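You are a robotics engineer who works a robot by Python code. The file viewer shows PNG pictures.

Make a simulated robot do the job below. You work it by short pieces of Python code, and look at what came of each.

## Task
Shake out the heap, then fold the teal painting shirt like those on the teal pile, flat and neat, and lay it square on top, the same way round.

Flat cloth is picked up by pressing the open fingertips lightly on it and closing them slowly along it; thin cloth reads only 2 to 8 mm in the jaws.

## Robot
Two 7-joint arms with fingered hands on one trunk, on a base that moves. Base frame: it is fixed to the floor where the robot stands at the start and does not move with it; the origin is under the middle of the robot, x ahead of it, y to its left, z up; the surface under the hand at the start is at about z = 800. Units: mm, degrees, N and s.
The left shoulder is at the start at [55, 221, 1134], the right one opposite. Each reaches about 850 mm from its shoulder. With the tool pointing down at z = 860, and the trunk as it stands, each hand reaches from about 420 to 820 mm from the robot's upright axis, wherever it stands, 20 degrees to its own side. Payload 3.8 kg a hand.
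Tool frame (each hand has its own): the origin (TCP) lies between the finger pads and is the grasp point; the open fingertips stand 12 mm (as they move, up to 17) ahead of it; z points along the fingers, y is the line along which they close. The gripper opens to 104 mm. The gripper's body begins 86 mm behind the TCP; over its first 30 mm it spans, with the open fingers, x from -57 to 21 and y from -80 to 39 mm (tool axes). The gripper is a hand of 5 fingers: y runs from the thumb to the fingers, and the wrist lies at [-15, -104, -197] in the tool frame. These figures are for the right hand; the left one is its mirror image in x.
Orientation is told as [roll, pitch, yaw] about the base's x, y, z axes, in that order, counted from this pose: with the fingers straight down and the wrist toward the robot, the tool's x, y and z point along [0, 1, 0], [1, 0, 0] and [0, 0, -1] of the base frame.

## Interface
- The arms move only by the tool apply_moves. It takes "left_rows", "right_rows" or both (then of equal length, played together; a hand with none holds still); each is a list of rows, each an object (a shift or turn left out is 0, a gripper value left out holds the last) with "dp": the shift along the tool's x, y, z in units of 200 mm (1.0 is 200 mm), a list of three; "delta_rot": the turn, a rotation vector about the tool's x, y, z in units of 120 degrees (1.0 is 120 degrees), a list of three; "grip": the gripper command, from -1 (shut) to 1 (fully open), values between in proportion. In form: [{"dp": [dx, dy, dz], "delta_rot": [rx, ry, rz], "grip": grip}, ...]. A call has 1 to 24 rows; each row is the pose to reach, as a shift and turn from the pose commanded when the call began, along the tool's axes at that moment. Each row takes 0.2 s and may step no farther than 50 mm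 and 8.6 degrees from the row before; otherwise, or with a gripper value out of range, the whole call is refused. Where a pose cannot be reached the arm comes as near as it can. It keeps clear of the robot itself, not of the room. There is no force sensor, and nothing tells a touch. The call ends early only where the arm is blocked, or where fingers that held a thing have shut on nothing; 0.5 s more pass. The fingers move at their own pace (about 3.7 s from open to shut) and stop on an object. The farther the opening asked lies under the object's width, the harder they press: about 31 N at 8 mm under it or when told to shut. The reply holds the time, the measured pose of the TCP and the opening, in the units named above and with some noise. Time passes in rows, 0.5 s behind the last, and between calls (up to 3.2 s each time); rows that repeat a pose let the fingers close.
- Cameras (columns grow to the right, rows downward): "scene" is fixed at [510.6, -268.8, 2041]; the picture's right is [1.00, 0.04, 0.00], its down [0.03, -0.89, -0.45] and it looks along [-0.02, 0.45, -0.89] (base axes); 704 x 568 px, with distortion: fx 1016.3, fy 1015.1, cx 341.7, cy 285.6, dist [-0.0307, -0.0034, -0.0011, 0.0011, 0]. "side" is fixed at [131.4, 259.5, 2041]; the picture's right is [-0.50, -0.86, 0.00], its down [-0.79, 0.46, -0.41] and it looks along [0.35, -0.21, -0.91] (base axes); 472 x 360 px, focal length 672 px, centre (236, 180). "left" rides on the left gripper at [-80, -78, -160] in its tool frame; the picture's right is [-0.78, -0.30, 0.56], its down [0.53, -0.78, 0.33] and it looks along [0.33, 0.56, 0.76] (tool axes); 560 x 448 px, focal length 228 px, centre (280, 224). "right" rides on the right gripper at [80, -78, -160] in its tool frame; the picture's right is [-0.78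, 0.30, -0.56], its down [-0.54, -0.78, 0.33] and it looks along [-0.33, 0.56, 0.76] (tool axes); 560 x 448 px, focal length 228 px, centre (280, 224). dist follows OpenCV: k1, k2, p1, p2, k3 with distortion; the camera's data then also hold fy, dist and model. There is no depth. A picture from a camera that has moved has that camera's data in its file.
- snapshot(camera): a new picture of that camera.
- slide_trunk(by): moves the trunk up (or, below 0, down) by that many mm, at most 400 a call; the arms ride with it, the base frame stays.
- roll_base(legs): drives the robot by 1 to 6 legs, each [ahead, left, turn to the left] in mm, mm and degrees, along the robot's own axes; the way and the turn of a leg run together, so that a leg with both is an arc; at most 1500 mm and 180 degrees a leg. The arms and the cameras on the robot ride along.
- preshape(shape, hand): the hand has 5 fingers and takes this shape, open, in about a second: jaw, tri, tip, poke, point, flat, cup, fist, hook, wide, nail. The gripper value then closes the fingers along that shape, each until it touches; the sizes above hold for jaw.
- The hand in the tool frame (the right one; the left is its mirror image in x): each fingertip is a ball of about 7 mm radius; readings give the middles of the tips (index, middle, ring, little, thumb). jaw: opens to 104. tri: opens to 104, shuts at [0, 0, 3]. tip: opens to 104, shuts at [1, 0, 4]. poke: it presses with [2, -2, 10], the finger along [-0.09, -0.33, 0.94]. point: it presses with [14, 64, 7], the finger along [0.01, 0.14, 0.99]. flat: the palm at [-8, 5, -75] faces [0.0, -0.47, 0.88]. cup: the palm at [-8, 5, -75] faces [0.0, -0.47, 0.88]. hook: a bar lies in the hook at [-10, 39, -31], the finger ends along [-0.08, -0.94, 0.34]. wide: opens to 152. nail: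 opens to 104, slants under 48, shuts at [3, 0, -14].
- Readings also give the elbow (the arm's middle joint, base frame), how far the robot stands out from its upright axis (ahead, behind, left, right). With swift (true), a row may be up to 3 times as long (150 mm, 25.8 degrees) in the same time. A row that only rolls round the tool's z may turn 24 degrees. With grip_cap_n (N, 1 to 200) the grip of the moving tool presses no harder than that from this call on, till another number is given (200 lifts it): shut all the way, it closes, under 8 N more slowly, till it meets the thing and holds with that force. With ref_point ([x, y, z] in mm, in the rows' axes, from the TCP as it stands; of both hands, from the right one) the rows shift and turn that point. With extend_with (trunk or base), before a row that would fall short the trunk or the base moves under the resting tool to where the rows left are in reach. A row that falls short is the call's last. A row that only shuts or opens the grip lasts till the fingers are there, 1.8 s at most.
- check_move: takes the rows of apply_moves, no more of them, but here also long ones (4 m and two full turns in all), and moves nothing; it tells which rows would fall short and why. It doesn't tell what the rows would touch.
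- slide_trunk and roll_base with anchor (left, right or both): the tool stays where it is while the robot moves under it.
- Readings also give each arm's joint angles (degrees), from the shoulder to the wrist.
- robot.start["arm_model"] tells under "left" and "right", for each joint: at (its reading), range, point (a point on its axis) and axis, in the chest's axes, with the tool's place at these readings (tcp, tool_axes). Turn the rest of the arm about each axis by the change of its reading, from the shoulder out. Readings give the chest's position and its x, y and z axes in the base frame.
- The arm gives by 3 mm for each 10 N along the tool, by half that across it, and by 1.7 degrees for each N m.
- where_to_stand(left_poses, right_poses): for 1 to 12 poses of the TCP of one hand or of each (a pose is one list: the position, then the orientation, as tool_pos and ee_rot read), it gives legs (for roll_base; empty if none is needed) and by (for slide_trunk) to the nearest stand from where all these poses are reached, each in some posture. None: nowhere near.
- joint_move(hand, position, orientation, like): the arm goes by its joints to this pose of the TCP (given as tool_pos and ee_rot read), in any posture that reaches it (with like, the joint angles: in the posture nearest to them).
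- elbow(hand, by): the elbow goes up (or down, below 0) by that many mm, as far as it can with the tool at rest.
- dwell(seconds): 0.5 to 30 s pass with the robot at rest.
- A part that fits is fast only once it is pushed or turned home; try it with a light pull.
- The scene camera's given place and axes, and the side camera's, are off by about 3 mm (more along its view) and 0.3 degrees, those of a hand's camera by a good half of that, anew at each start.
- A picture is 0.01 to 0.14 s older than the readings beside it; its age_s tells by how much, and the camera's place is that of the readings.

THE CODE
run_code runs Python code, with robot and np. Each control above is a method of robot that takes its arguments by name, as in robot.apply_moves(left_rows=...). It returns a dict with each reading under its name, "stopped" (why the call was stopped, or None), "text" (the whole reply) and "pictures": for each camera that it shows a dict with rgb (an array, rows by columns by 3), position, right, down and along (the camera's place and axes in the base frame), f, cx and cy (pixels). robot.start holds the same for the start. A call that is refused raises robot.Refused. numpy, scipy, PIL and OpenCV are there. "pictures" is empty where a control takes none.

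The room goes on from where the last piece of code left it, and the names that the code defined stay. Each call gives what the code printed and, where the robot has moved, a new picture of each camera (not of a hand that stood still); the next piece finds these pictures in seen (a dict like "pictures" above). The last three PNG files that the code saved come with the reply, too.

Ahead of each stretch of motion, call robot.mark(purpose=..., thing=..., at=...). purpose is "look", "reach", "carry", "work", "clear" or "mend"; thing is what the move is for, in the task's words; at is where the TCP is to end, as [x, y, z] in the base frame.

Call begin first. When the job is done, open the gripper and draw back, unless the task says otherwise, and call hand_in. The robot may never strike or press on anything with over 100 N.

Request:
begin()

```text
The code runs in /workdir/runs/start0.
time_s: 0.0
left_tool_pos: [458.4, 379.4, 1094.5]
left_ee_rot: [-0.2, 0.2, -0.5]
left_gripper_width: 103.7
left_shape: jaw
left_fingertips: [[-6.1, 58.1, 2.4], [10.9, 59.0, 4.3], [27.8, 59.9, -0.6], [42.8, 56.7, -19.0], [0.1, -58.8, 1.6]]
left_joint angles: [43.4, 68.5, 4.7, 115.6, 71.8, -100.8, 22.3]
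left_elbow: [138.0, 493.9, 1063.9]
right_tool_pos: [533.2, -140.5, 1143.7]
right_ee_rot: [0.1, 0.3, -0.4]
right_gripper_width: 103.7
right_shape: jaw
right_fingertips: [[5.6, 58.6, 3.4], [-11.6, 58.7, 4.0], [-29.1, 59.8, 0.0], [-43.0, 57.7, -19.2], [0.1, -59.4, 1.8]]
right_joint angles: [111.4, 44.3, -69.9, 102.9, -106.2, 96.4, -125.0]
right_elbow: [275.0, -405.0, 1193.1]
trunk travel left (down, up): [-213.0, 244.0]
robot x, y, heading: [-0.1, 2.1, 0.0]
stands out: [610.0, 320.0, 570.0, 480.0]
chest position: [15.3, -0.2, 1139.7]
chest axes: [[0.9878, 0.0, -0.1559], [0.0, 1.0, -0.0001], [0.1559, 0.0001, 0.9878]]
at 0 s; pictures: scene, right, left, side
```

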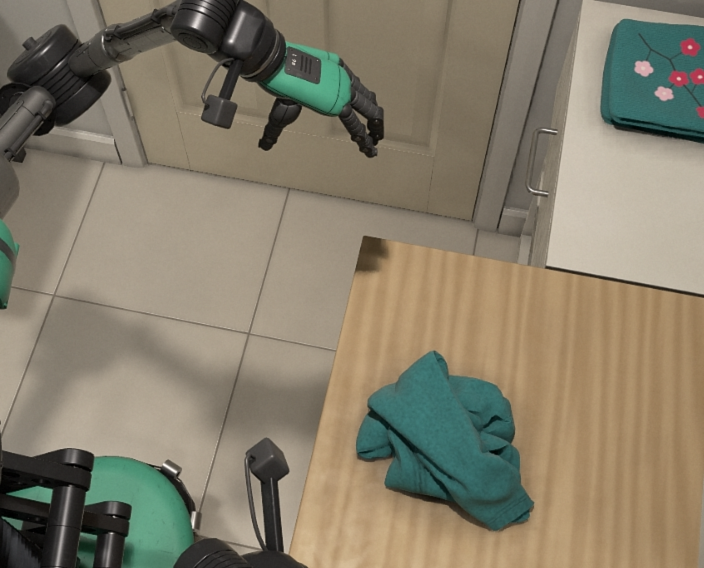

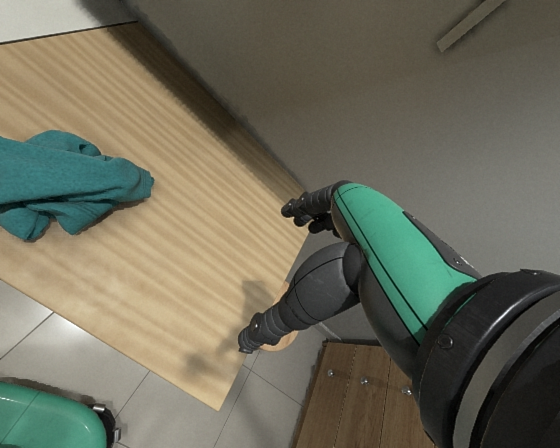

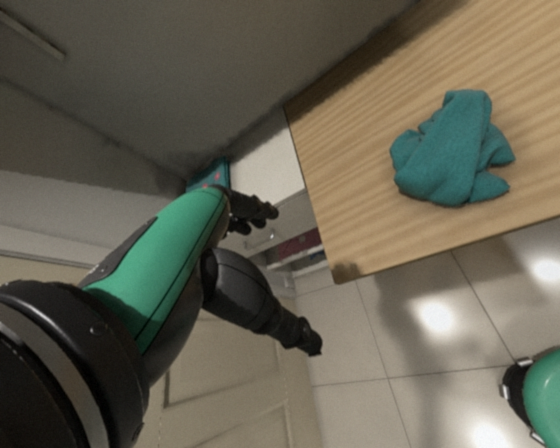

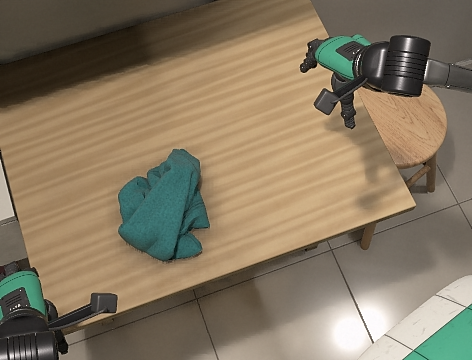

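```python
import numpy as np, cv2, json
from PIL import Image
print(robot.start.keys())
P=robot.start['pictures']
for k,v in P.items():
    print(k,{a:(b if a!='rgb' else b.shape) for a,b in v.items()})
print(robot.start['arm_model'])
def up(pic,name,box=None,s=2):
    im=Image.fromarray(pic['rgb'] if isinstance(pic,dict) else pic)
    if box: im=im.crop(box)
    im=im.resize((int(im.width*s),int(im.height*s)),Image.LANCZOS); im.save(name)
up(P['scene'],'a.png',(560,0,704,180),6)
up(P['scene'],'b.png',(330,320,570,560),4)
up(P['left'],'c.png',(150,60,560,330),3)
print([m for m in dir(robot) if not m.startswith('_')])
```

```text
dict_keys(['stopped', 'text', 'time_s', 'left_tool_pos', 'left_ee_rot', 'left_gripper_width', 'left_shape', 'left_fingertips', 'left_joint angles', 'left_elbow', 'right_tool_pos', 'right_ee_rot', 'right_gripper_width', 'right_shape', 'right_fingertips', 'right_joint angles', 'right_elbow', 'trunk travel left (down, up)', 'robot x, y, heading', 'stands out', 'chest position', 'chest axes', 'pictures', 'arm_model'])
scene {'position': array([ 510.6, -268.8, 2041. ]), 'right': array([0.9994, 0.0357, 0.    ]), 'down': array([ 0.0319, -0.8922, -0.4505]), 'along': array([-0.0161,  0.4502, -0.8928]), 'f': 1016.3, 'cx': 341.7, 'cy': 285.6, 'fy': 1015.1, 'dist': array([-0.0307, -0.0034, -0.0011,  0.0011,  0.    ]), 'model': 'radial', 'age_s': 0.119, 'rgb': (568, 704, 3)}
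right {'position': array([ 457.3,  -60.9, 1304.2]), 'right': array([ 0.2934, -0.7785,  0.5548]), 'down': array([-0.7825, -0.529 , -0.3284]), 'along': array([ 0.5491, -0.3377, -0.7644]), 'f': 227.6, 'cx': 280.0, 'cy': 224.0, 'age_s': 0.126, 'rgb': (448, 560, 3)}
left {'position': array([ 381.2,  301. , 1256.2]), 'right': array([-0.3049, -0.776 , -0.5521]), 'down': array([-0.7732,  0.5401, -0.3322]), 'along': array([ 0.556 ,  0.3256, -0.7647]), 'f': 227.6, 'cx': 280.0, 'cy': 224.0, 'age_s': 0.121, 'rgb': (448, 560, 3)}
side {'position': array([ 131.4,  259.5, 2041. ]), 'right': array([-0.5038, -0.8638,  0.    ]), 'down': array([-0.7885,  0.4599, -0.4083]), 'along': array([ 0.3527, -0.2057, -0.9128]), 'f': 671.8, 'cx': 236.0, 'cy': 180.0, 'age_s': 0.119, 'rgb': (360, 472, 3)}
{'left': {'at': [43.44, 68.53, 4.72, 115.6, 71.77, -100.8, 22.29], 'range': [[-66.0, 170.0], [-23.0, 147.0], [-147.0, 147.0], [2.0, 144.0], [-164.0, 164.0], [-115.0, 115.0], [-172.0, 172.0]], 'point': [[39.7, 152.0, 0.2], [39.7, 221.0, 0.2], [61.7, 302.6, -23.0], [133.0, 493.7, -55.4], [200.4, 479.5, 29.2], [311.0, 395.9, 203.8], [350.5, 395.5, 165.5]], 'axis': [[0.0, -1.0, -0.0001], [0.726, 0.0, 0.6877], [-0.2517, -0.9306, 0.2656], [0.6977, -0.3647, -0.6167], [-0.4962, 0.3749, -0.7831], [-0.2726, -0.9236, -0.2695], [-0.7168, 0.0081, 0.6973]], 'slides': [False, False, False, False, False, False, False], 'tcp': [444.3, 379.3, 24.9], 'tool_axes': [[0.0087, 1.0, -0.0026], [0.9882, -0.0082, 0.1528], [0.1528, -0.0039, -0.9882]]}, 'right': {'at': [111.43, 44.35, -69.91, 102.9, -106.24, 96.36, -125.02], 'range': [[-66.0, 170.0], [-23.0, 147.0], [-147.0, 147.0], [2.0, 144.0], [-164.0, 164.0], [-115.0, 115.0], [-172.0, 172.0]], 'point': [[39.7, -152.2, 0.2], [39.7, -221.2, 0.2], [98.0, -282.4, 23.1], [248.4, -405.4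, 93.1], [304.9, -336.1, 155.5], [377.2, -155.3, 264.2], [416.6, -155.4, 225.7]], 'axis': [[0.0, -1.0, -0.0001], [0.3656, 0.0001, -0.9308], [0.6656, -0.699, 0.2614], [-0.5668, -0.2457, 0.7863], [0.3245, 0.8107, 0.4873], [-0.5684, 0.5789, -0.5846], [0.7155, -0.003, -0.6986]], 'slides': [False, False, False, False, False, False, False], 'tcp': [510.4, -140.7, 85.0], 'tool_axes': [[0.0064, 1.0, 0.0023], [0.9885, -0.0067, 0.151], [0.151, 0.0013, -0.9885]]}}
['Refused', 'start']
at 0 s; pictures: a.png, b.png, c.png
```

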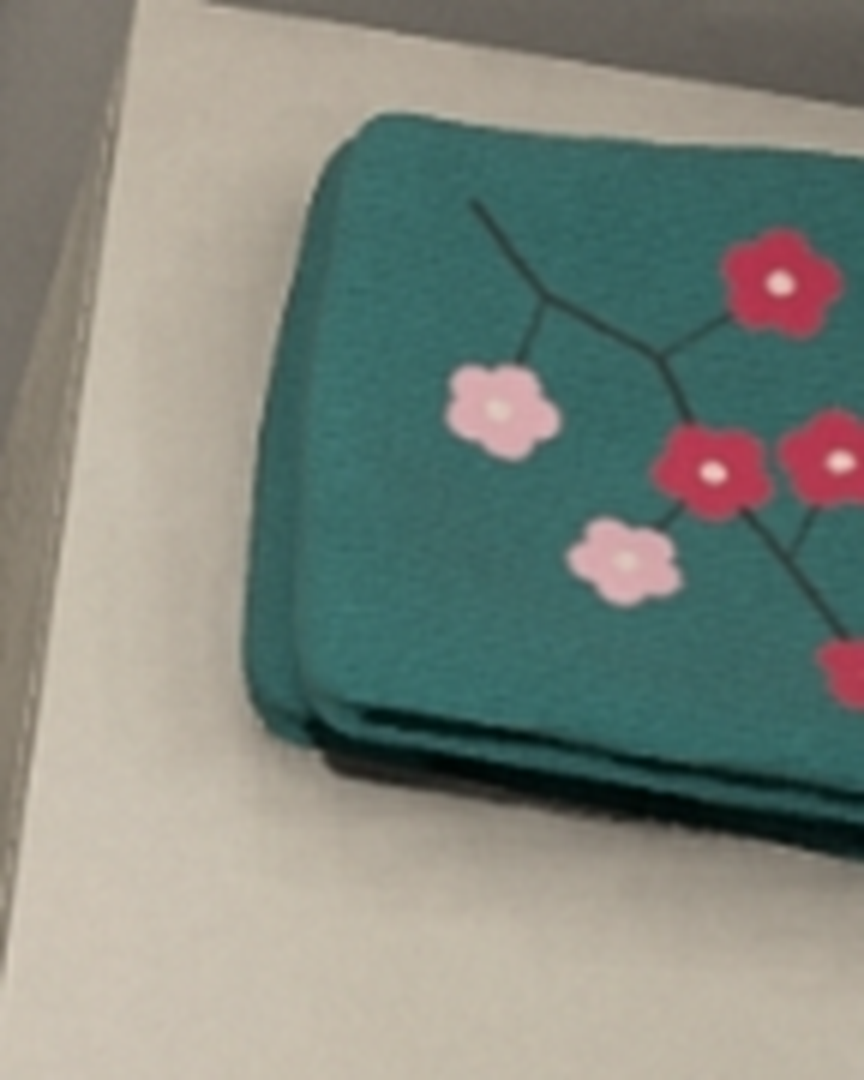

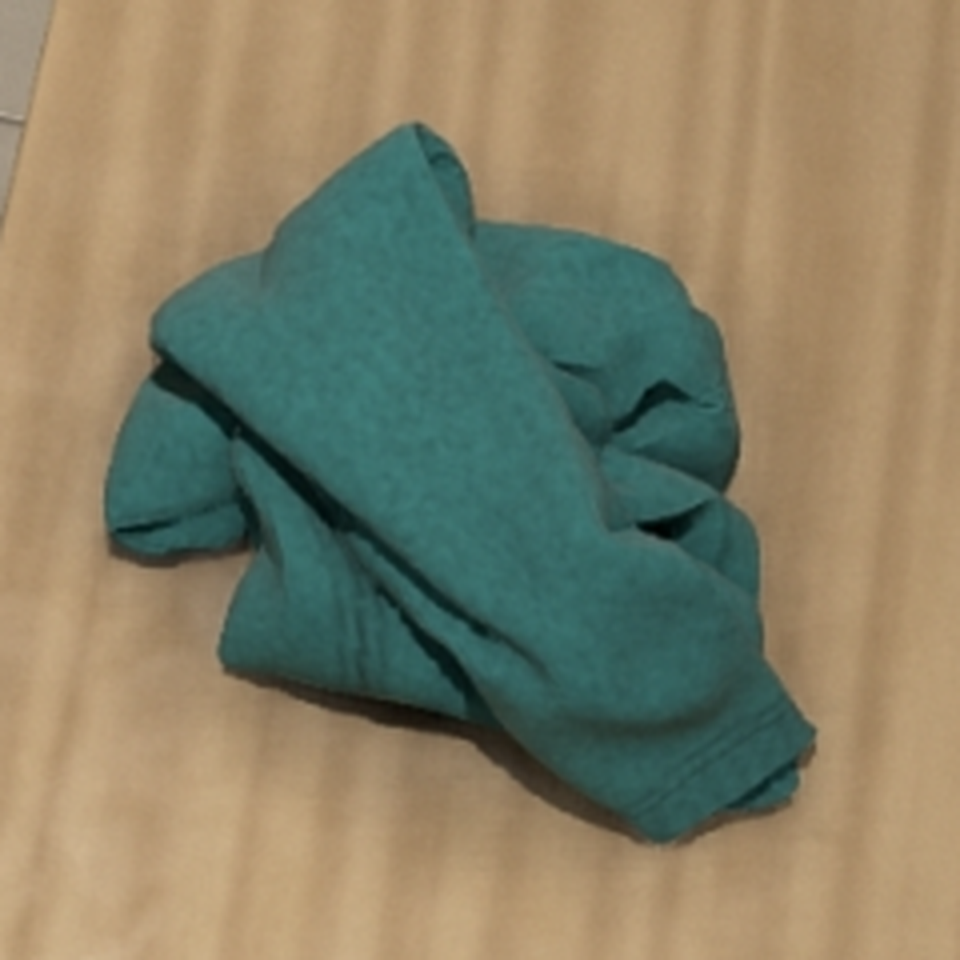

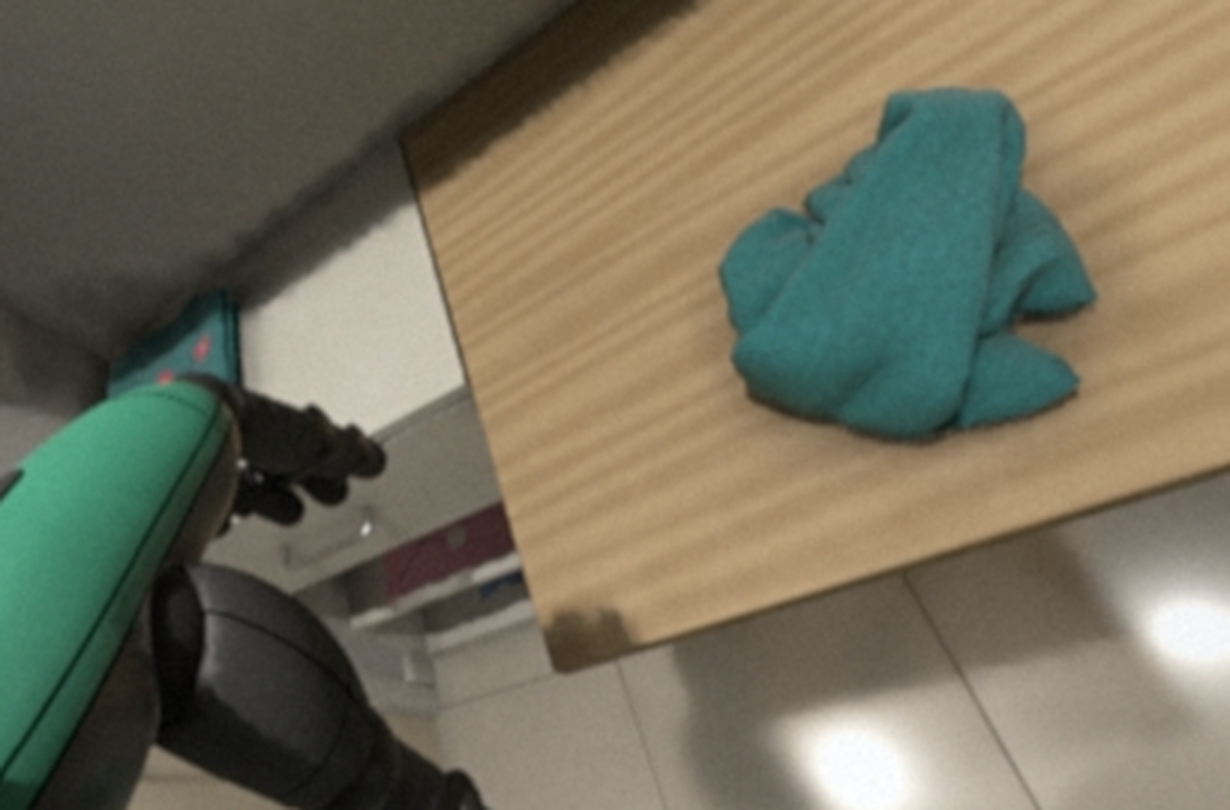

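```python
from scipy.spatial.transform import Rotation as Rot
def ray(pic,u,v):
    f=pic['f'];fy=pic.get('fy',f)
    if 'dist' in pic and pic['dist'] is not None:
        K=np.array([[f,0,pic['cx']],[0,fy,pic['cy']],[0,0,1.]])
        x,y=cv2.undistortPoints(np.array([[[u,v]]],float),K,np.array(pic['dist'],float))[0,0]
    else: x=(u-pic['cx'])/f;y=(v-pic['cy'])/fy
    d=np.array(pic['along'])+x*np.array(pic['right'])+y*np.array(pic['down'])
    return np.array(pic['position'],float),d/np.linalg.norm(d)
def onz(pic,u,v,z):
    o,d=ray(pic,u,v);return o+d*(z-o[2])/d[2]
def proj(pic,p):
    p=np.array(p,float);q=p-np.array(pic['position'])
    zc=q@np.array(pic['along']);x=(q@np.array(pic['right']))/zc;y=(q@np.array(pic['down']))/zc
    if 'dist' in pic and pic['dist'] is not None:
        k1,k2,p1,p2,k3=pic['dist'];r2=x*x+y*y;k=1+k1*r2+k2*r2**2+k3*r2**3
        x,y=x*k+2*p1*x*y+p2*(r2+2*x*x),y*k+p1*(r2+2*y*y)+2*p2*x*y
    return np.stack([pic['cx']+pic['f']*x,pic['cy']+pic.get('fy',pic['f'])*y],-1)
def tri(*obs):
    A=np.zeros((3,3));b=np.zeros(3);rs=[]
    for pic,u,v in obs:
        o,d=ray(pic,u,v);M=np.eye(3)-np.outer(d,d);A+=M;b+=M@o;rs.append((o,M))
    p=np.linalg.solve(A,b)
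    return p.round(1),[round(float(np.linalg.norm(M@(p-o))),1) for o,M in rs]
S,D,L,R=P['scene'],P['side'],P['left'],P['right']
print('near left corner',tri((S,363,236),(L,335.5,284)))
print('near right',tri((D,415,206),(R,219,410)))
print('far left',tri((L,283.5,106),(R,135,21)))
for n,p in dict(nl=onz(S,363,236,800),nl2=onz(S,288,560,800),nr=onz(D,415,206,800),fl=onz(R,135,21,800),fr=onz(D,309,0,800),cab=onz(S,545,267,800)).items(): print(n,p.round())
def ortho(pic,z,x0,x1,y0,y1,s=1.0,name=None,grid=50):
    # image: up = +x, left = +y
    xs=np.arange(x1,x0,-1/s);ys=np.arange(y1,y0,-1/s)
    X,Y=np.meshgrid(xs,ys,indexing='ij');Pn=np.stack([X,Y,np.full_like(X,z)],-1)
    uv=proj(pic,Pn.reshape(-1,3)).reshape(len(xs),len(ys),2).astype(np.float32)
    im=cv2.remap(pic['rgb'],uv[...,0],uv[...,1],cv2.INTER_CUBIC)
    im[((Pn-np.array(pic['position']))@np.array(pic['along']))<1]=0
    if grid:
        ov=im.copy()
        for x in range(int(np.ceil(x0/grid))*grid,int(x1),grid):
            r=int((x1-x)*s);cv2.line(ov,(0,r),(im.shape[1],r),(255,255,255),1)
        for y in range(int(np.ceil(y0/grid))*grid,int(y1),grid):
            c=int((y1-y)*s);cv2.line(ov,(c,0),(c,im.shape[0]),(255,255,255),1)
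        im=cv2.addWeighted(ov,0.22,im,0.78,0)
        for x in range(int(np.ceil(x0/grid))*grid,int(x1),grid):
            cv2.putText(im,str(x),(2,int((x1-x)*s)-2),0,0.4,(255,255,0),1)
        for y in range(int(np.ceil(y0/grid))*grid,int(y1),grid):
            cv2.putText(im,str(y),(int((y1-y)*s)+2,12),0,0.4,(255,255,0),1)
    if name: Image.fromarray(im).save(name)
    return im
ortho(S,800,350,1300,-600,1000,0.8,'a.png',100)
ortho(D,800,350,1300,-700,700,0.8,'b.png',100)
ortho(L,800,350,1400,-600,1100,0.7,'c.png',100);
```

```text
near left corner (array([512.7, 432.9, 799.7]), [3.9, 3.9])
near right (array([ 384.1, -303.2,  792.8]), [0.7, 0.7])
far left (array([1109.5,  326.7,  796.6]), [0.1, 0.1])
nl [515. 436. 800.]
nl2 [437. -17. 800.]
nr [ 383. -299.  800.]
fl [1105.  324.  800.]
fr [ 918. -394.  800.]
cab [768. 396. 800.]
at 0 s; pictures: a.png, b.png, c.png
```

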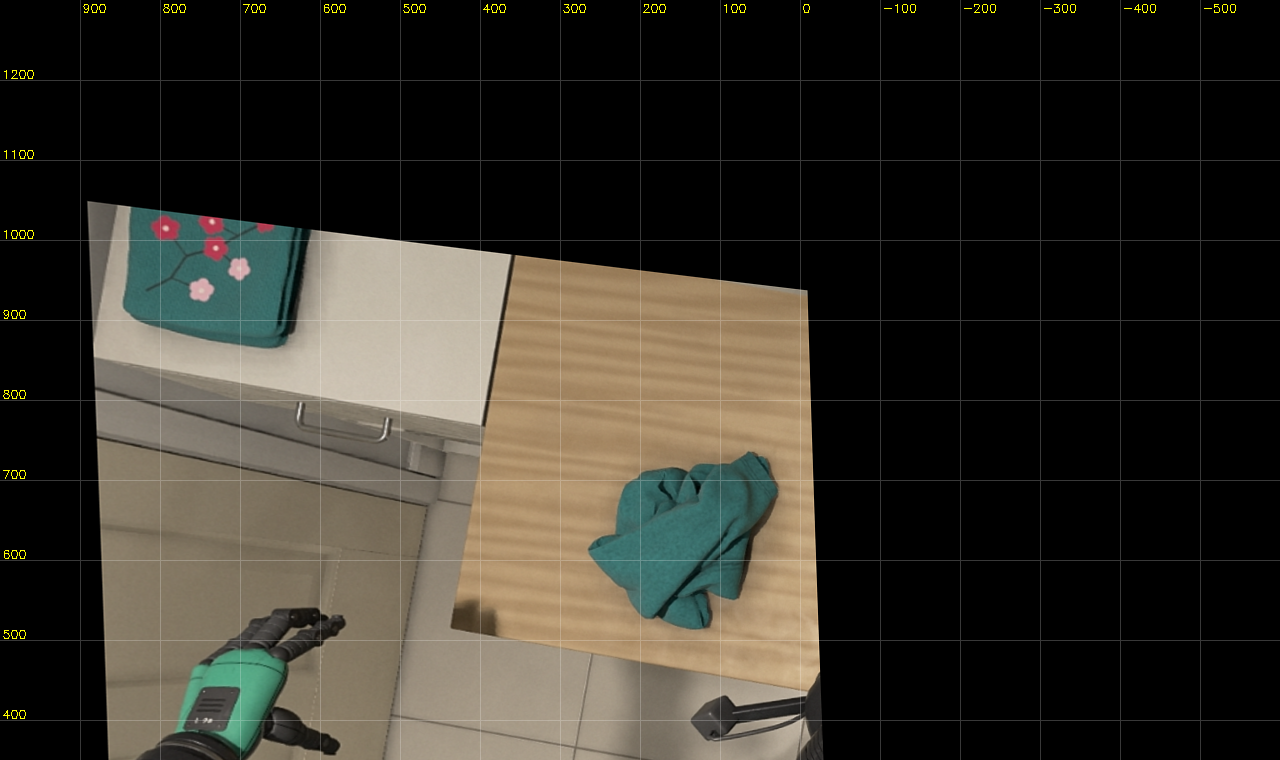

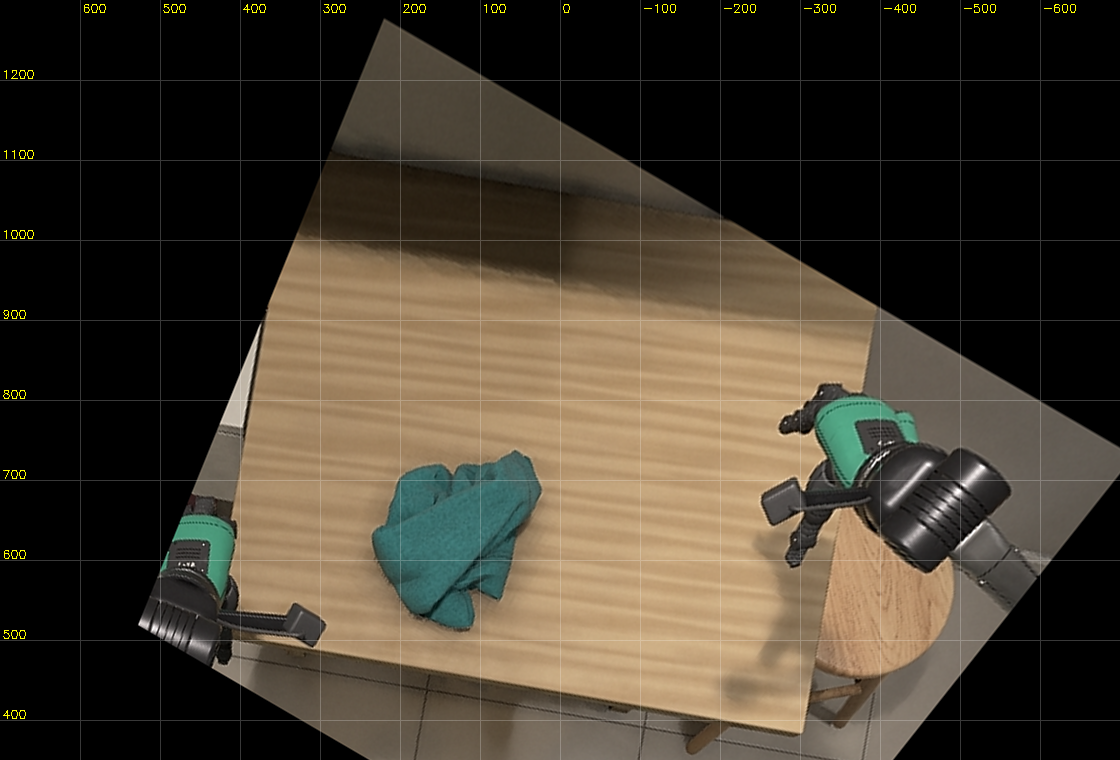

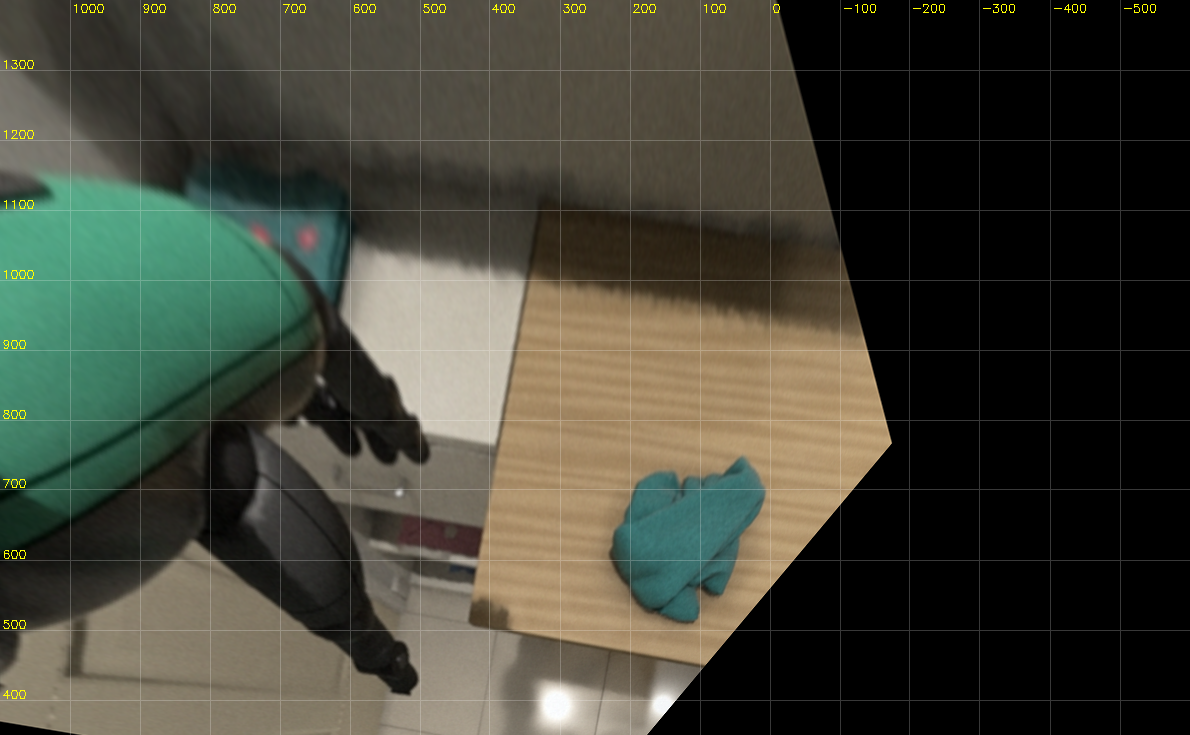

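```python
import time
def snap(cam,n=1):
    ps=[]
    for i in range(n):
        r=robot.snapshot(camera=cam); ps.append(r['pictures'][cam])
    p=dict(ps[-1]); p['rgb']=np.mean([q['rgb'].astype(float) for q in ps],0).round().astype(np.uint8)
    return p
t=time.time()
S=snap('scene',4);D=snap('side',4);R=snap('right',3);L=snap('left',3)
print(time.time()-t)
def enh(im,lo=20,hi=150):
    g=im[...,1].astype(float); g=np.clip((g-lo)/(hi-lo),0,1)*255
    return np.dstack([g]*3).astype(np.uint8)
ims=[ortho(p,830,470,770,-10,290,2.2,None,50) for p in (S,D,L,R)]
Image.fromarray(np.vstack([np.hstack(ims[:2]),np.hstack(ims[2:])])).save('a.png')
up(enh(S['rgb'],40,140),'b.png',(340,335,550,545),5)
print('base front',onz(S,197,520,250),onz(S,197,520,100),onz(R,118,430,100))
```

```text
4.229555606842041
base front [238.44674497 159.30648861 250.        ] [215.65334002 195.1613034  100.        ] [ 153.07416079 -277.82506037  100.        ]
at 0 s; pictures: a.png, b.png
```

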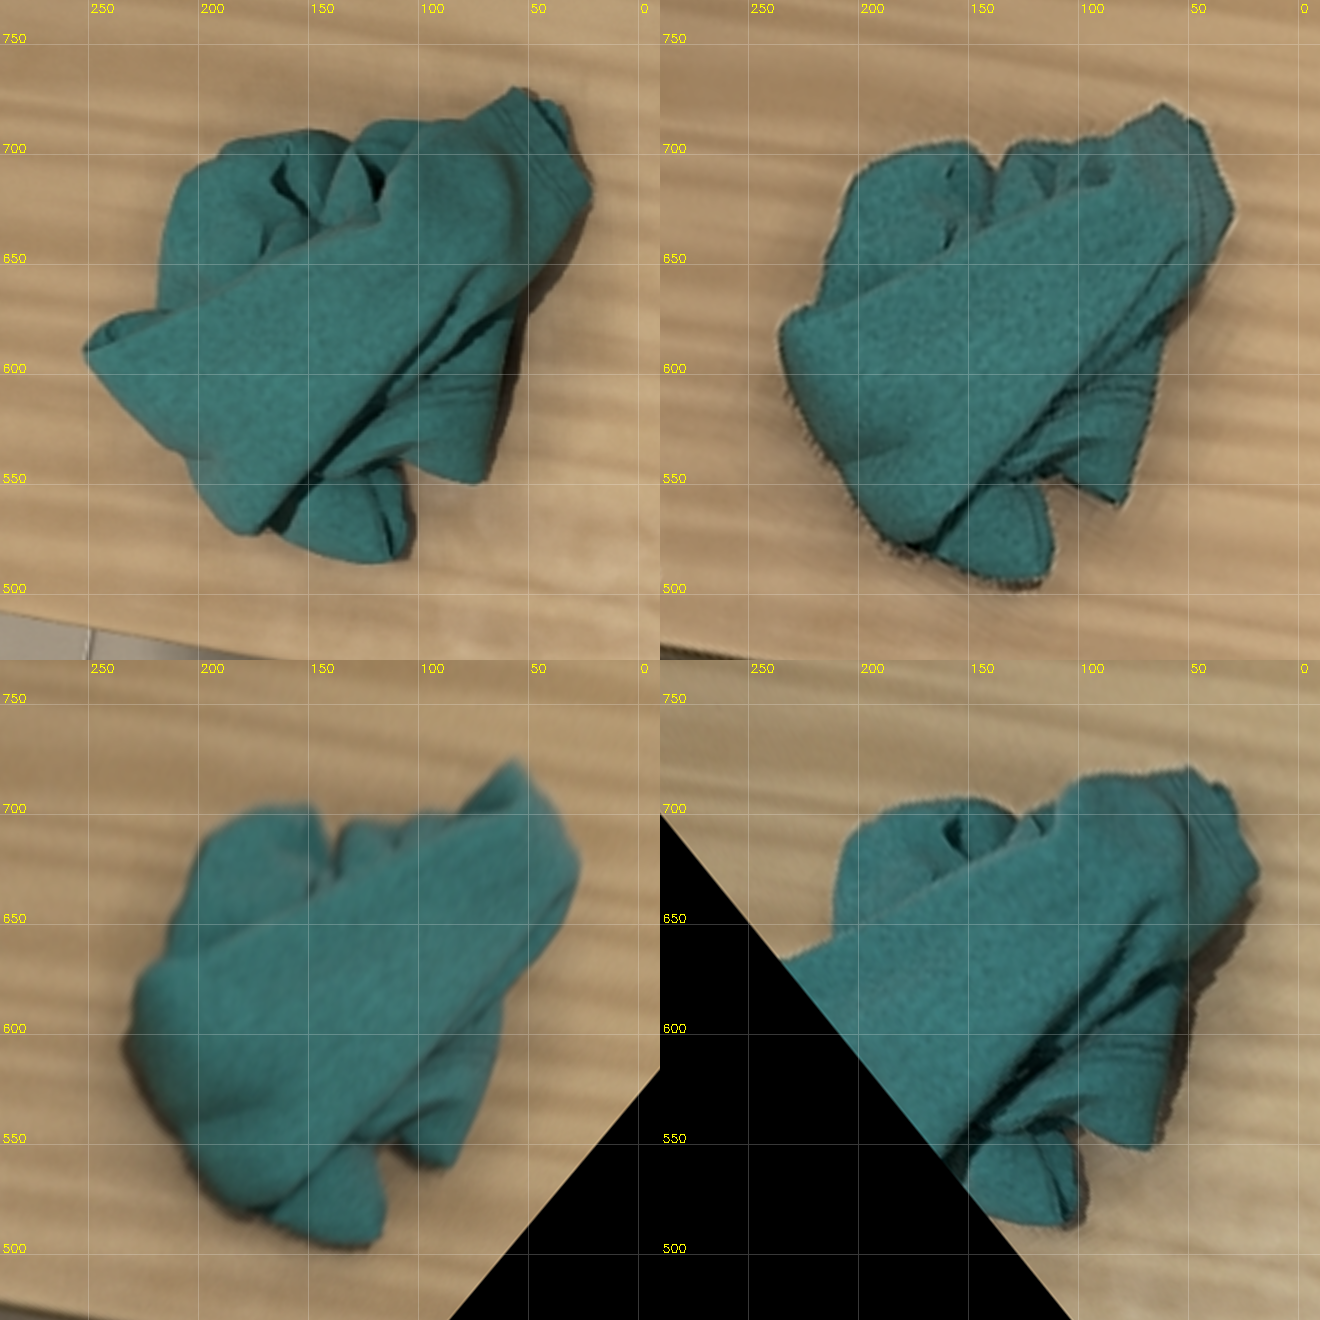

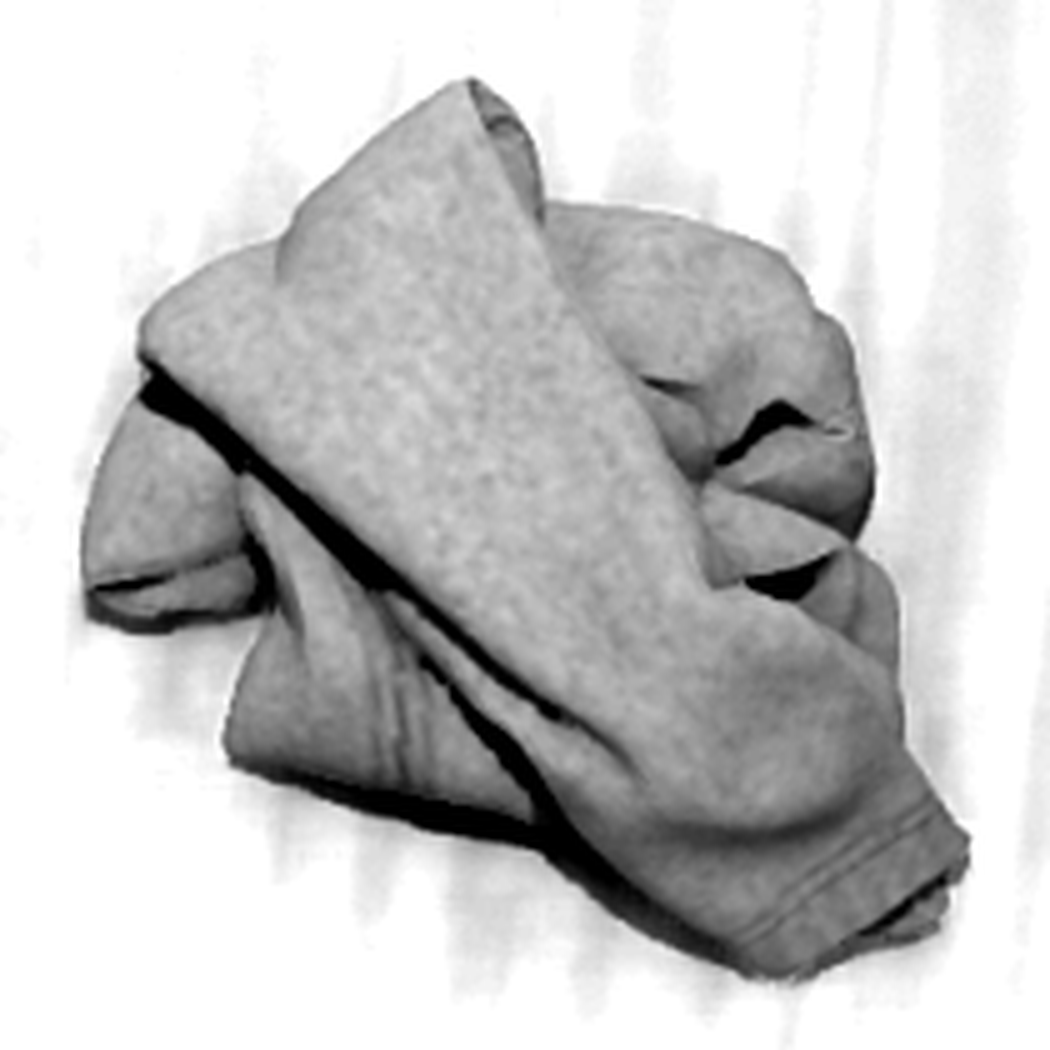

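```python
from scipy.interpolate import PchipInterpolator, CubicSpline
from scipy.spatial.transform import Slerp
R0=np.array([[0,1,0],[1,0,0],[0,0,-1.]]).T
def Rm(e): return Rot.from_euler('xyz',e,degrees=True).as_matrix()@R0
def eul(M): return Rot.from_matrix(M@R0.T).as_euler('xyz',degrees=True)
st=robot.start
cmd={h:[np.array(st[h+'_tool_pos'],float),Rm(st[h+'_ee_rot']),1.0] for h in('left','right')}
last=st
def g_of(w): return float(np.clip(w/52.-1,-1,1))
def sync(r=None,hands=('left','right')):
    r=r or last
    for h in hands: cmd[h][0]=np.array(r[h+'_tool_pos'],float);cmd[h][1]=Rm(r[h+'_ee_rot'])
def show(r,full=False):
    print('t',r['time_s'],'stopped',r['stopped'])
    for h in('left','right'):
        print(' ',h,r[h+'_tool_pos'],r[h+'_ee_rot'],'w',r[h+'_gripper_width'],'err',(np.array(r[h+'_tool_pos'])-cmd[h][0]).round(1),'q',r[h+'_joint angles'],'elb',r[h+'_elbow'])
    if full: print(r['text'])
def dense(h,wps,M=400):
    # wps: list of (pos, euler or matrix or None, width or None); same parameter for both hands
    p=[cmd[h][0]];Rs=[cmd[h][1]];g=[cmd[h][2]]
    for w in wps:
        p.append(np.array(w[0],float) if w[0] is not None else p[-1])
        e=w[1] if len(w)>1 else None
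        Rs.append(Rs[-1] if e is None else (np.array(e) if np.shape(e)==(3,3) else Rm(e)))
        g.append(g_of(w[2]) if len(w)>2 and w[2] is not None else g[-1])
    return np.array(p),Rot.from_matrix(np.array(Rs)),np.array(g)
def plan(left=None,right=None,step=42,astep=7.5,ease=True,n=None):
    W={h:dense(h,w) for h,w in(('left',left),('right',right)) if w}
    K=len(next(iter(W.values()))[0])
    seg=np.zeros(K-1)
    for h,(p,Rs,g) in W.items():
        assert len(p)==K
        seg=np.maximum(seg,np.maximum(np.linalg.norm(np.diff(p,axis=0),axis=1)/step,np.degrees((Rs[:-1].inv()*Rs[1:]).magnitude())/astep))
    seg=np.maximum(seg,0.05);T=np.r_[0,np.cumsum(seg)]
    tt=np.linspace(0,T[-1],1200);F={h:(PchipInterpolator(T,p),Slerp(T,Rs),g) for h,(p,Rs,g) in W.items()}
    c=np.zeros(len(tt)-1)
    for h,(fp,fr,g) in F.items():
        rr=fr(tt);c=np.maximum(c,np.maximum(np.linalg.norm(np.diff(fp(tt),axis=0),axis=1)/step,np.degrees((rr[:-1].inv()*rr[1:]).magnitude())/astep))
    C=np.r_[0,np.cumsum(c+1e-9)]
    if n is None: n=max(1,int(np.ceil(C[-1]+(1.0 if ease and C[-1]>1.5 else 0))))
    w=np.ones(n)
    if ease and n>2: w[0]=w[-1]=0.5
    s=np.cumsum(w)/w.sum()*C[-1];ts=np.clip(np.interp(s,C,tt),0,T[-1])
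    out={}
    for h,(fp,fr,g) in F.items():
        out[h]=[(fp(t),fr(t).as_matrix(),float(g[min(K-1,max(1,np.searchsorted(T,t-1e-9)))])) for t in ts]
    return out
def torows(h,poses):
    p0,M0,_=cmd[h]
    return [dict(dp=(M0.T@(p-p0)/200).tolist(),delta_rot=(np.degrees(Rot.from_matrix(M0.T@M).as_rotvec())/120).tolist(),grip=g) for p,M,g in poses]
def play(pl,quiet=False,**kw):
    global last
    n=len(next(iter(pl.values())));k=int(np.ceil(n/24));m=int(np.ceil(n/k))
    for i in range(0,n,m):
        r=robot.apply_moves(**{h+'_rows':torows(h,ps[i:i+m]) for h,ps in pl.items()},**kw);last=r
        for h,ps in pl.items(): cmd[h]=list(ps[i:i+m][-1])
        extra=[l for l in r['text'].split('\n') if not any(l.startswith(x) for x in('time_s','left_','right_','trunk travel','robot x','stands out','chest '))]
        if extra: print(extra)
        if r['stopped']: print('STOPPED',r['stopped']);break
    if not quiet: show(r)
    return r
def chk(pl):
    n=len(next(iter(pl.values())));idx=np.unique(np.linspace(0,n-1,min(n,24)).round().astype(int))
    r=robot.check_move(**{h+'_rows':torows(h,[ps[i] for i in idx]) for h,ps in pl.items()})
    print(n,'rows:',r['text']);return r
pl=plan(right=[((680,40,900),(0,0,33),34),((692,56,840),(0,0,33),34)])
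r=chk(pl);print(r.keys())
```

```text
11 rows: every row is in reach
right fingertips at the last pose, as now bent (base frame): [[737.0, 92.0, 837.0], [747.0, 79.0, 836.0], [756.0, 64.0, 840.0], [763.0, 51.0, 859.0], [642.0, 24.0, 838.0]]
dict_keys(['stopped', 'text', 'every row is in reach', 'right fingertips at the last pose, as now bent (base frame)', 'pictures'])
at 0 s; pictures: scene, side
```

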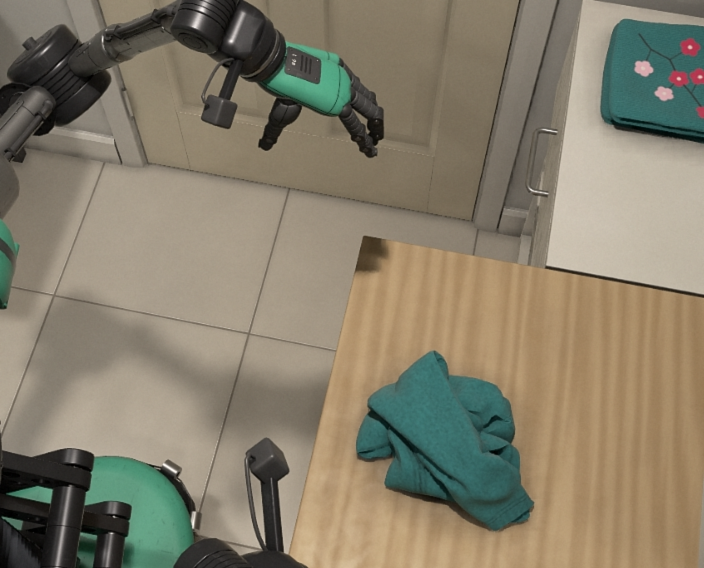

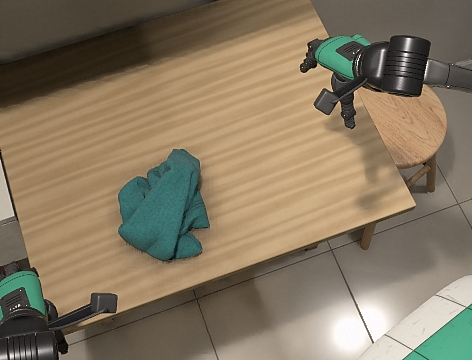

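```python
robot.mark(purpose='reach',thing='heap (cuff of the teal painting shirt)',at=[692,56,815])
r=play(pl);print(r['right_fingertips'],r['pictures'].keys())
```

```text
["right joints allow a turn about the tool's z of: [50.0, 0.0]"]
t 2.7 stopped None
  left [458.5, 379.5, 1094.4] [-0.2, 0.2, -0.5] w 103.7 err [ 0.1  0.1 -0.1] q [43.4, 68.5, 4.7, 115.6, 71.8, -100.8, 22.3] elb [138.0, 493.9, 1063.9]
  right [690.7, 55.9, 839.7] [-0.1, 0.1, 33.1] w 33.6 err [-1.3 -0.1 -0.3] q [85.8, 1.1, -81.5, 40.8, -109.8, 48.7, -171.8] elb [340.8, -197.8, 1070.8]
[[6.9, 23.9, 3.3], [-11.0, 24.4, 4.3], [-27.0, 25.0, -1.4], [-42.3, 26.6, -11.5], [0.2, -25.2, 3.5]] dict_keys([])
at 3 s; pictures: scene, right, side
```

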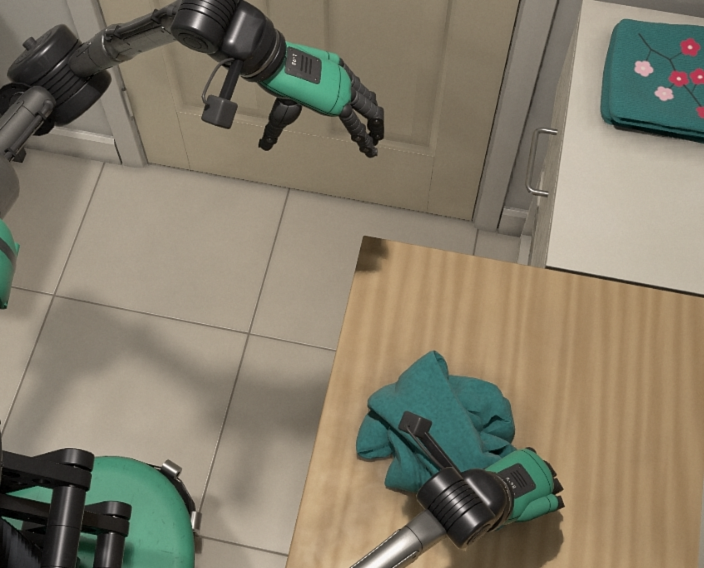

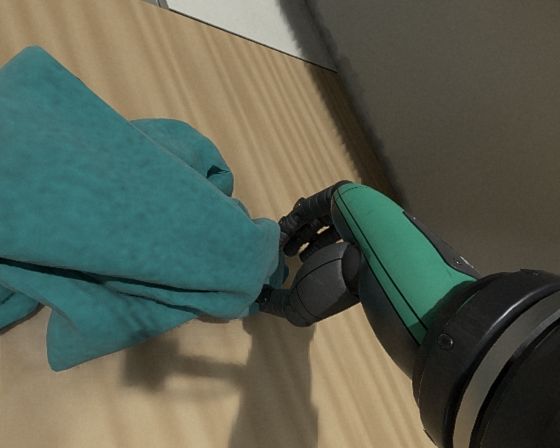

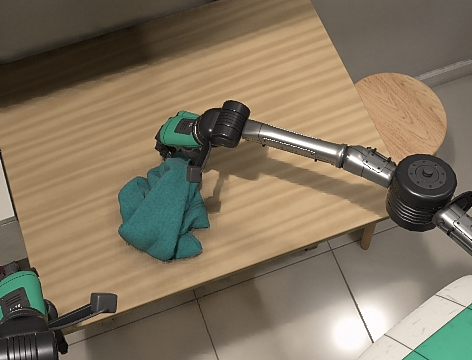

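```python
up(seen['right'],'a.png',(150,150,390,360),4)
AM=robot.start['arm_model']
def fk_chest(h,q,joints=False):
    m=AM[h];Rc=np.eye(3);t=np.zeros(3);pts=[]
    for i in range(7):
        a=np.array(m['axis'][i]);a=a/np.linalg.norm(a);p=np.array(m['point'][i])
        pts.append(Rc@p+t)
        Ri=Rot.from_rotvec(a*np.radians(q[i]-m['at'][i])).as_matrix()
        t=Rc@(p-Ri@p)+t;Rc=Rc@Ri
    out=Rc@np.array(m['tcp'])+t,Rc@np.array(m['tool_axes']).T
    return out+(np.array(pts),) if joints else out
def chest(r=None):
    r=r or last;return np.array(r['chest position'],float),np.array(r['chest axes'],float).T
def fk(h,q,ch=None):
    c,A=ch or chest();p,M,J=fk_chest(h,q,True);return c+A@p,A@M,c+J@A.T
p,M,J=fk('right',last['right_joint angles']);print(p,eul(M),J.round())
from scipy.optimize import least_squares
def ik(h,p,e,q0,ch=None,wq=0.02):
    M=np.array(e) if np.shape(e)==(3,3) else Rm(e);rg=np.array(AM[h]['range']);q0=np.clip(q0,rg[:,0]+1,rg[:,1]-1)
    def f(q):
        pp,MM,_=fk(h,q,ch);return np.r_[pp-p,3*np.degrees(Rot.from_matrix(MM@M.T).as_rotvec()),wq*(q-q0)]
    s=least_squares(f,q0,bounds=(rg[:,0],rg[:,1]));return s.x.round(1),round(float(np.linalg.norm(s.fun[:6])),1)
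print(ik('right',np.array([692,56,815.]),(0,0,33),np.array([50,20,-20,50,40,-50,0.])))
print(ik('right',np.array([692,56,815.]),(0,0,33),np.array(last['right_joint angles'])))
print(last['chest position'],last['trunk travel left (down, up)'])
for e in [(0,-30,30),(0,-60,30),(0,-90,30)]:
  print(e,ik('right',np.array([620,0,1500.]),e,np.array(last['right_joint angles'])),ik('right',np.array([620,0,1500.]),e,np.array([90,20,-20,50,40,-50,0.])))
```

```text
[690.16336183  56.24423294 840.04971032] [-0.08970486  0.0626662  33.16163912] [[  55. -152. 1134.]
 [  55. -221. 1134.]
 [ 140. -223. 1114.]
 [ 340. -198. 1071.]
 [ 439. -154. 1055.]
 [ 611.  -13. 1037.]
 [ 639.    5.  993.]]
(array([ 70.2,  -9.3, -35.8,  36.3,  30.2, -56.9,  -5.7]), 0.0)
(array([  89.8,   -0.8,  -98.9,   36.8,  -93.6,   40.6, -172. ]), 0.6)
[15.3, -0.2, 1139.7] [-213.0, 244.0]
(0, -30, 30) (array([ 144. ,    3.7,  -72. ,   28.9,  -90.1,   67.2, -172. ]), 19.5) (array([143. ,  -8.3, -19.8,  11. ,  43.3, -73. ,  -5.9]), 13.4)
(0, -60, 30) (array([ 122.7,   20.8,  -54.6,   70. , -122.6,   48.6, -151.7]), 0.0) (array([109.4,   4.7, -23.9,  70.1,  36.9, -62.2,  13. ]), 0.0)
(0, -90, 30) (array([  88.2,    2.7,  -20.8,   86.6, -164. ,   31.2, -159.7]), 0.0) (array([ 86.4,  -2.9, -15.1,  86.7,  17.8, -32.8,  10.7]), 0.0)
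at 3 s; pictures: a.png
```

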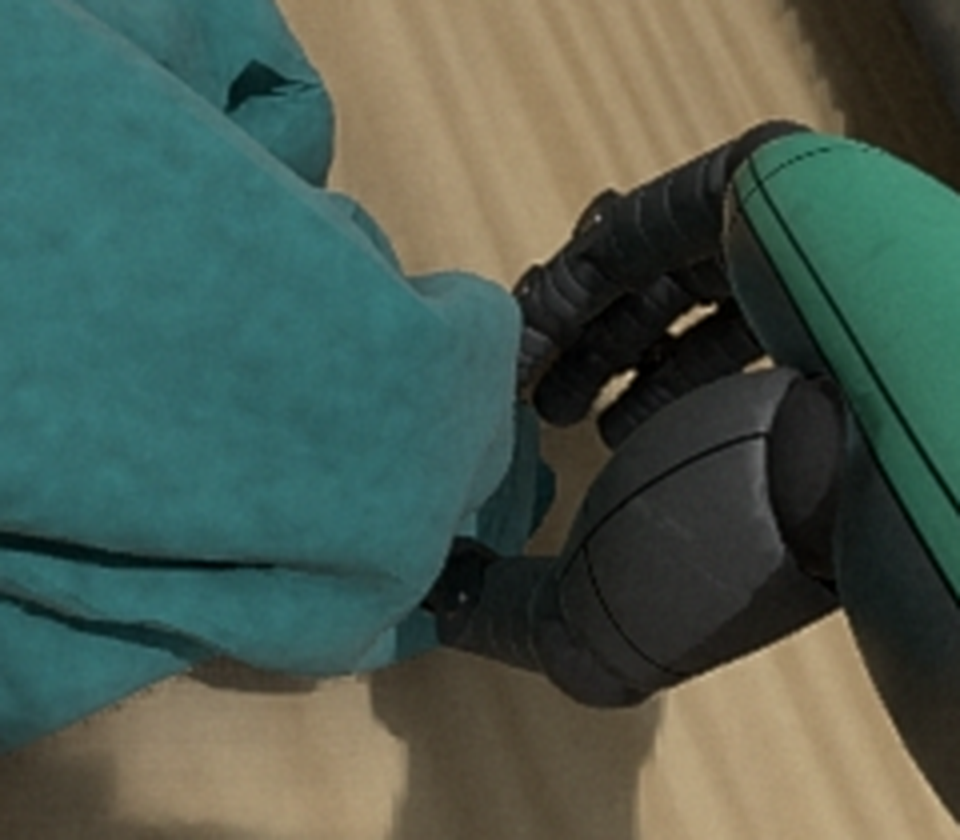

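```python
pl=plan(right=[((691,55,813),(0,0,32),34)],step=10)
chk(pl)
r=play(pl);print(r['right_fingertips'])
up(snap('right'),'a.png',(150,150,390,360),4)
```

```text
4 rows: every row is in reach
right fingertips at the last pose, as now bent (base frame): [[708.0, 73.0, 809.0], [717.0, 58.0, 809.0], [726.0, 45.0, 813.0], [736.0, 33.0, 825.0], [669.0, 41.0, 810.0]]
["right joints allow a turn about the tool's z of: [50.0, 0.0]"]
t 3.8 stopped None
  left [458.4, 379.4, 1094.4] [-0.2, 0.2, -0.5] w 103.7 err [ 0.   0.  -0.1] q [43.4, 68.5, 4.7, 115.6, 71.8, -100.8, 22.3] elb [138.0, 493.9, 1063.9]
  right [690.3, 54.8, 813.2] [-0.1, 0.0, 32.2] w 33.6 err [-0.7 -0.2  0.2] q [83.7, -0.1, -82.4, 38.2, -110.5, 45.9, -171.7] elb [336.9, -191.0, 1060.9]
[[6.9, 23.9, 3.3], [-11.0, 24.4, 4.3], [-27.0, 25.0, -1.4], [-42.3, 26.6, -11.5], [0.2, -25.2, 3.5]]
at 4 s; pictures: scene, right, side, a.png
```

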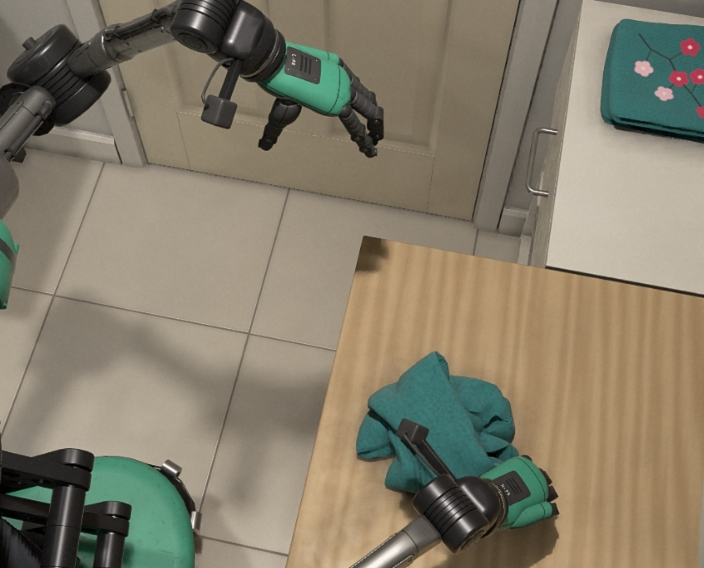

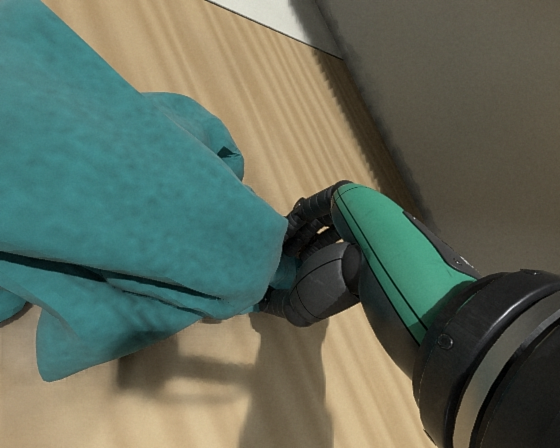

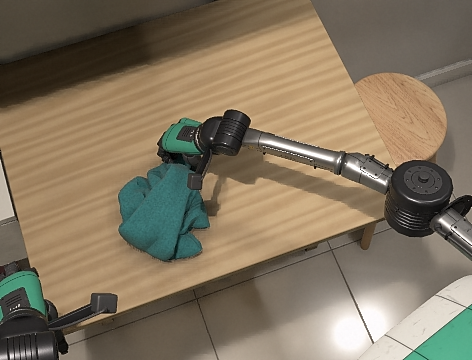

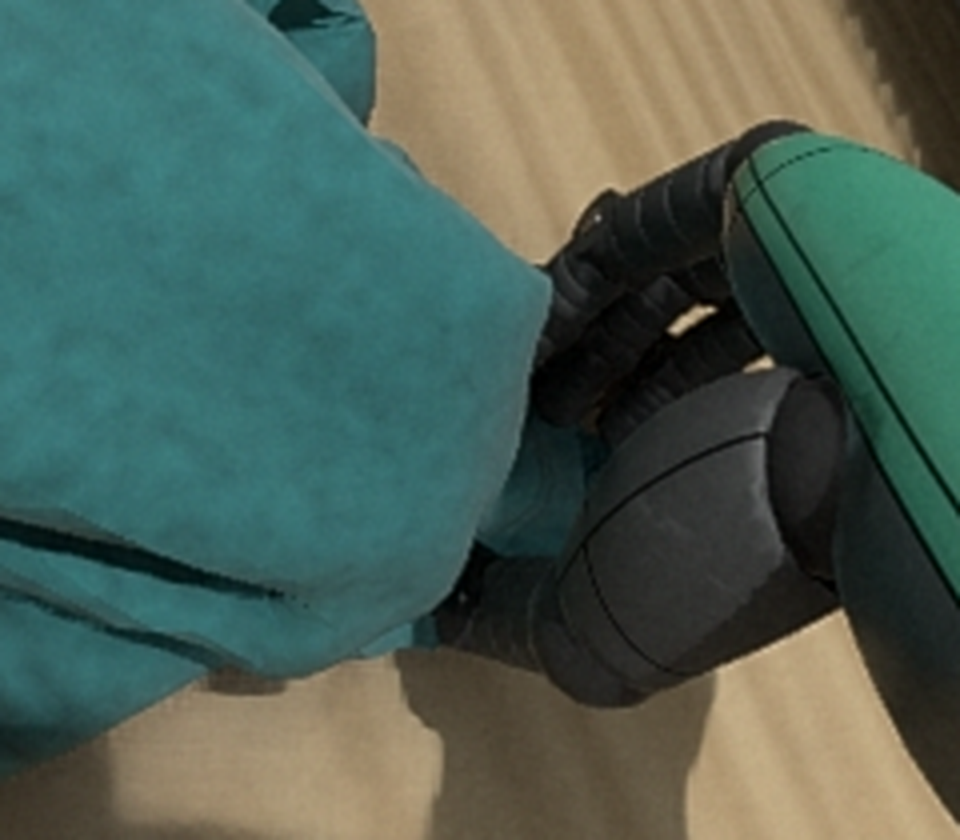

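```python
def hold(h,n,g,dz=0):
    p,M,g0=cmd[h];return [(p+np.array([0,0,dz]),M,g if np.isscalar(g) else g[i]) for i in range(n)]
pl={'right':hold('right',7,[g_of(w) for w in (34,28,22,16,10,4,0)],-3)}
r=play(pl);print(r['right_fingertips'])
up(snap('right'),'a.png',(150,150,390,360),4)
```

```text
["right joints allow a turn about the tool's z of: [50.0, 0.0]"]
t 6.1 stopped None
  left [458.2, 379.6, 1094.4] [-0.2, 0.2, -0.5] w 103.7 err [-0.2  0.2 -0.1] q [43.4, 68.5, 4.7, 115.6, 71.8, -100.8, 22.3] elb [138.0, 493.9, 1063.9]
  right [690.7, 55.4, 810.8] [-0.1, -0.1, 32.3] w 11.4 err [-0.3  0.4  0.8] q [83.5, -0.4, -82.4, 37.5, -110.4, 45.6, -172.1] elb [337.1, -190.0, 1059.9]
[[0.7, 14.0, 2.8], [-10.8, 12.9, 3.2], [-26.8, 7.8, 1.1], [-42.7, 9.0, -12.3], [0.0, -2.5, -0.8]]
at 6 s; pictures: scene, right, side, a.png
```

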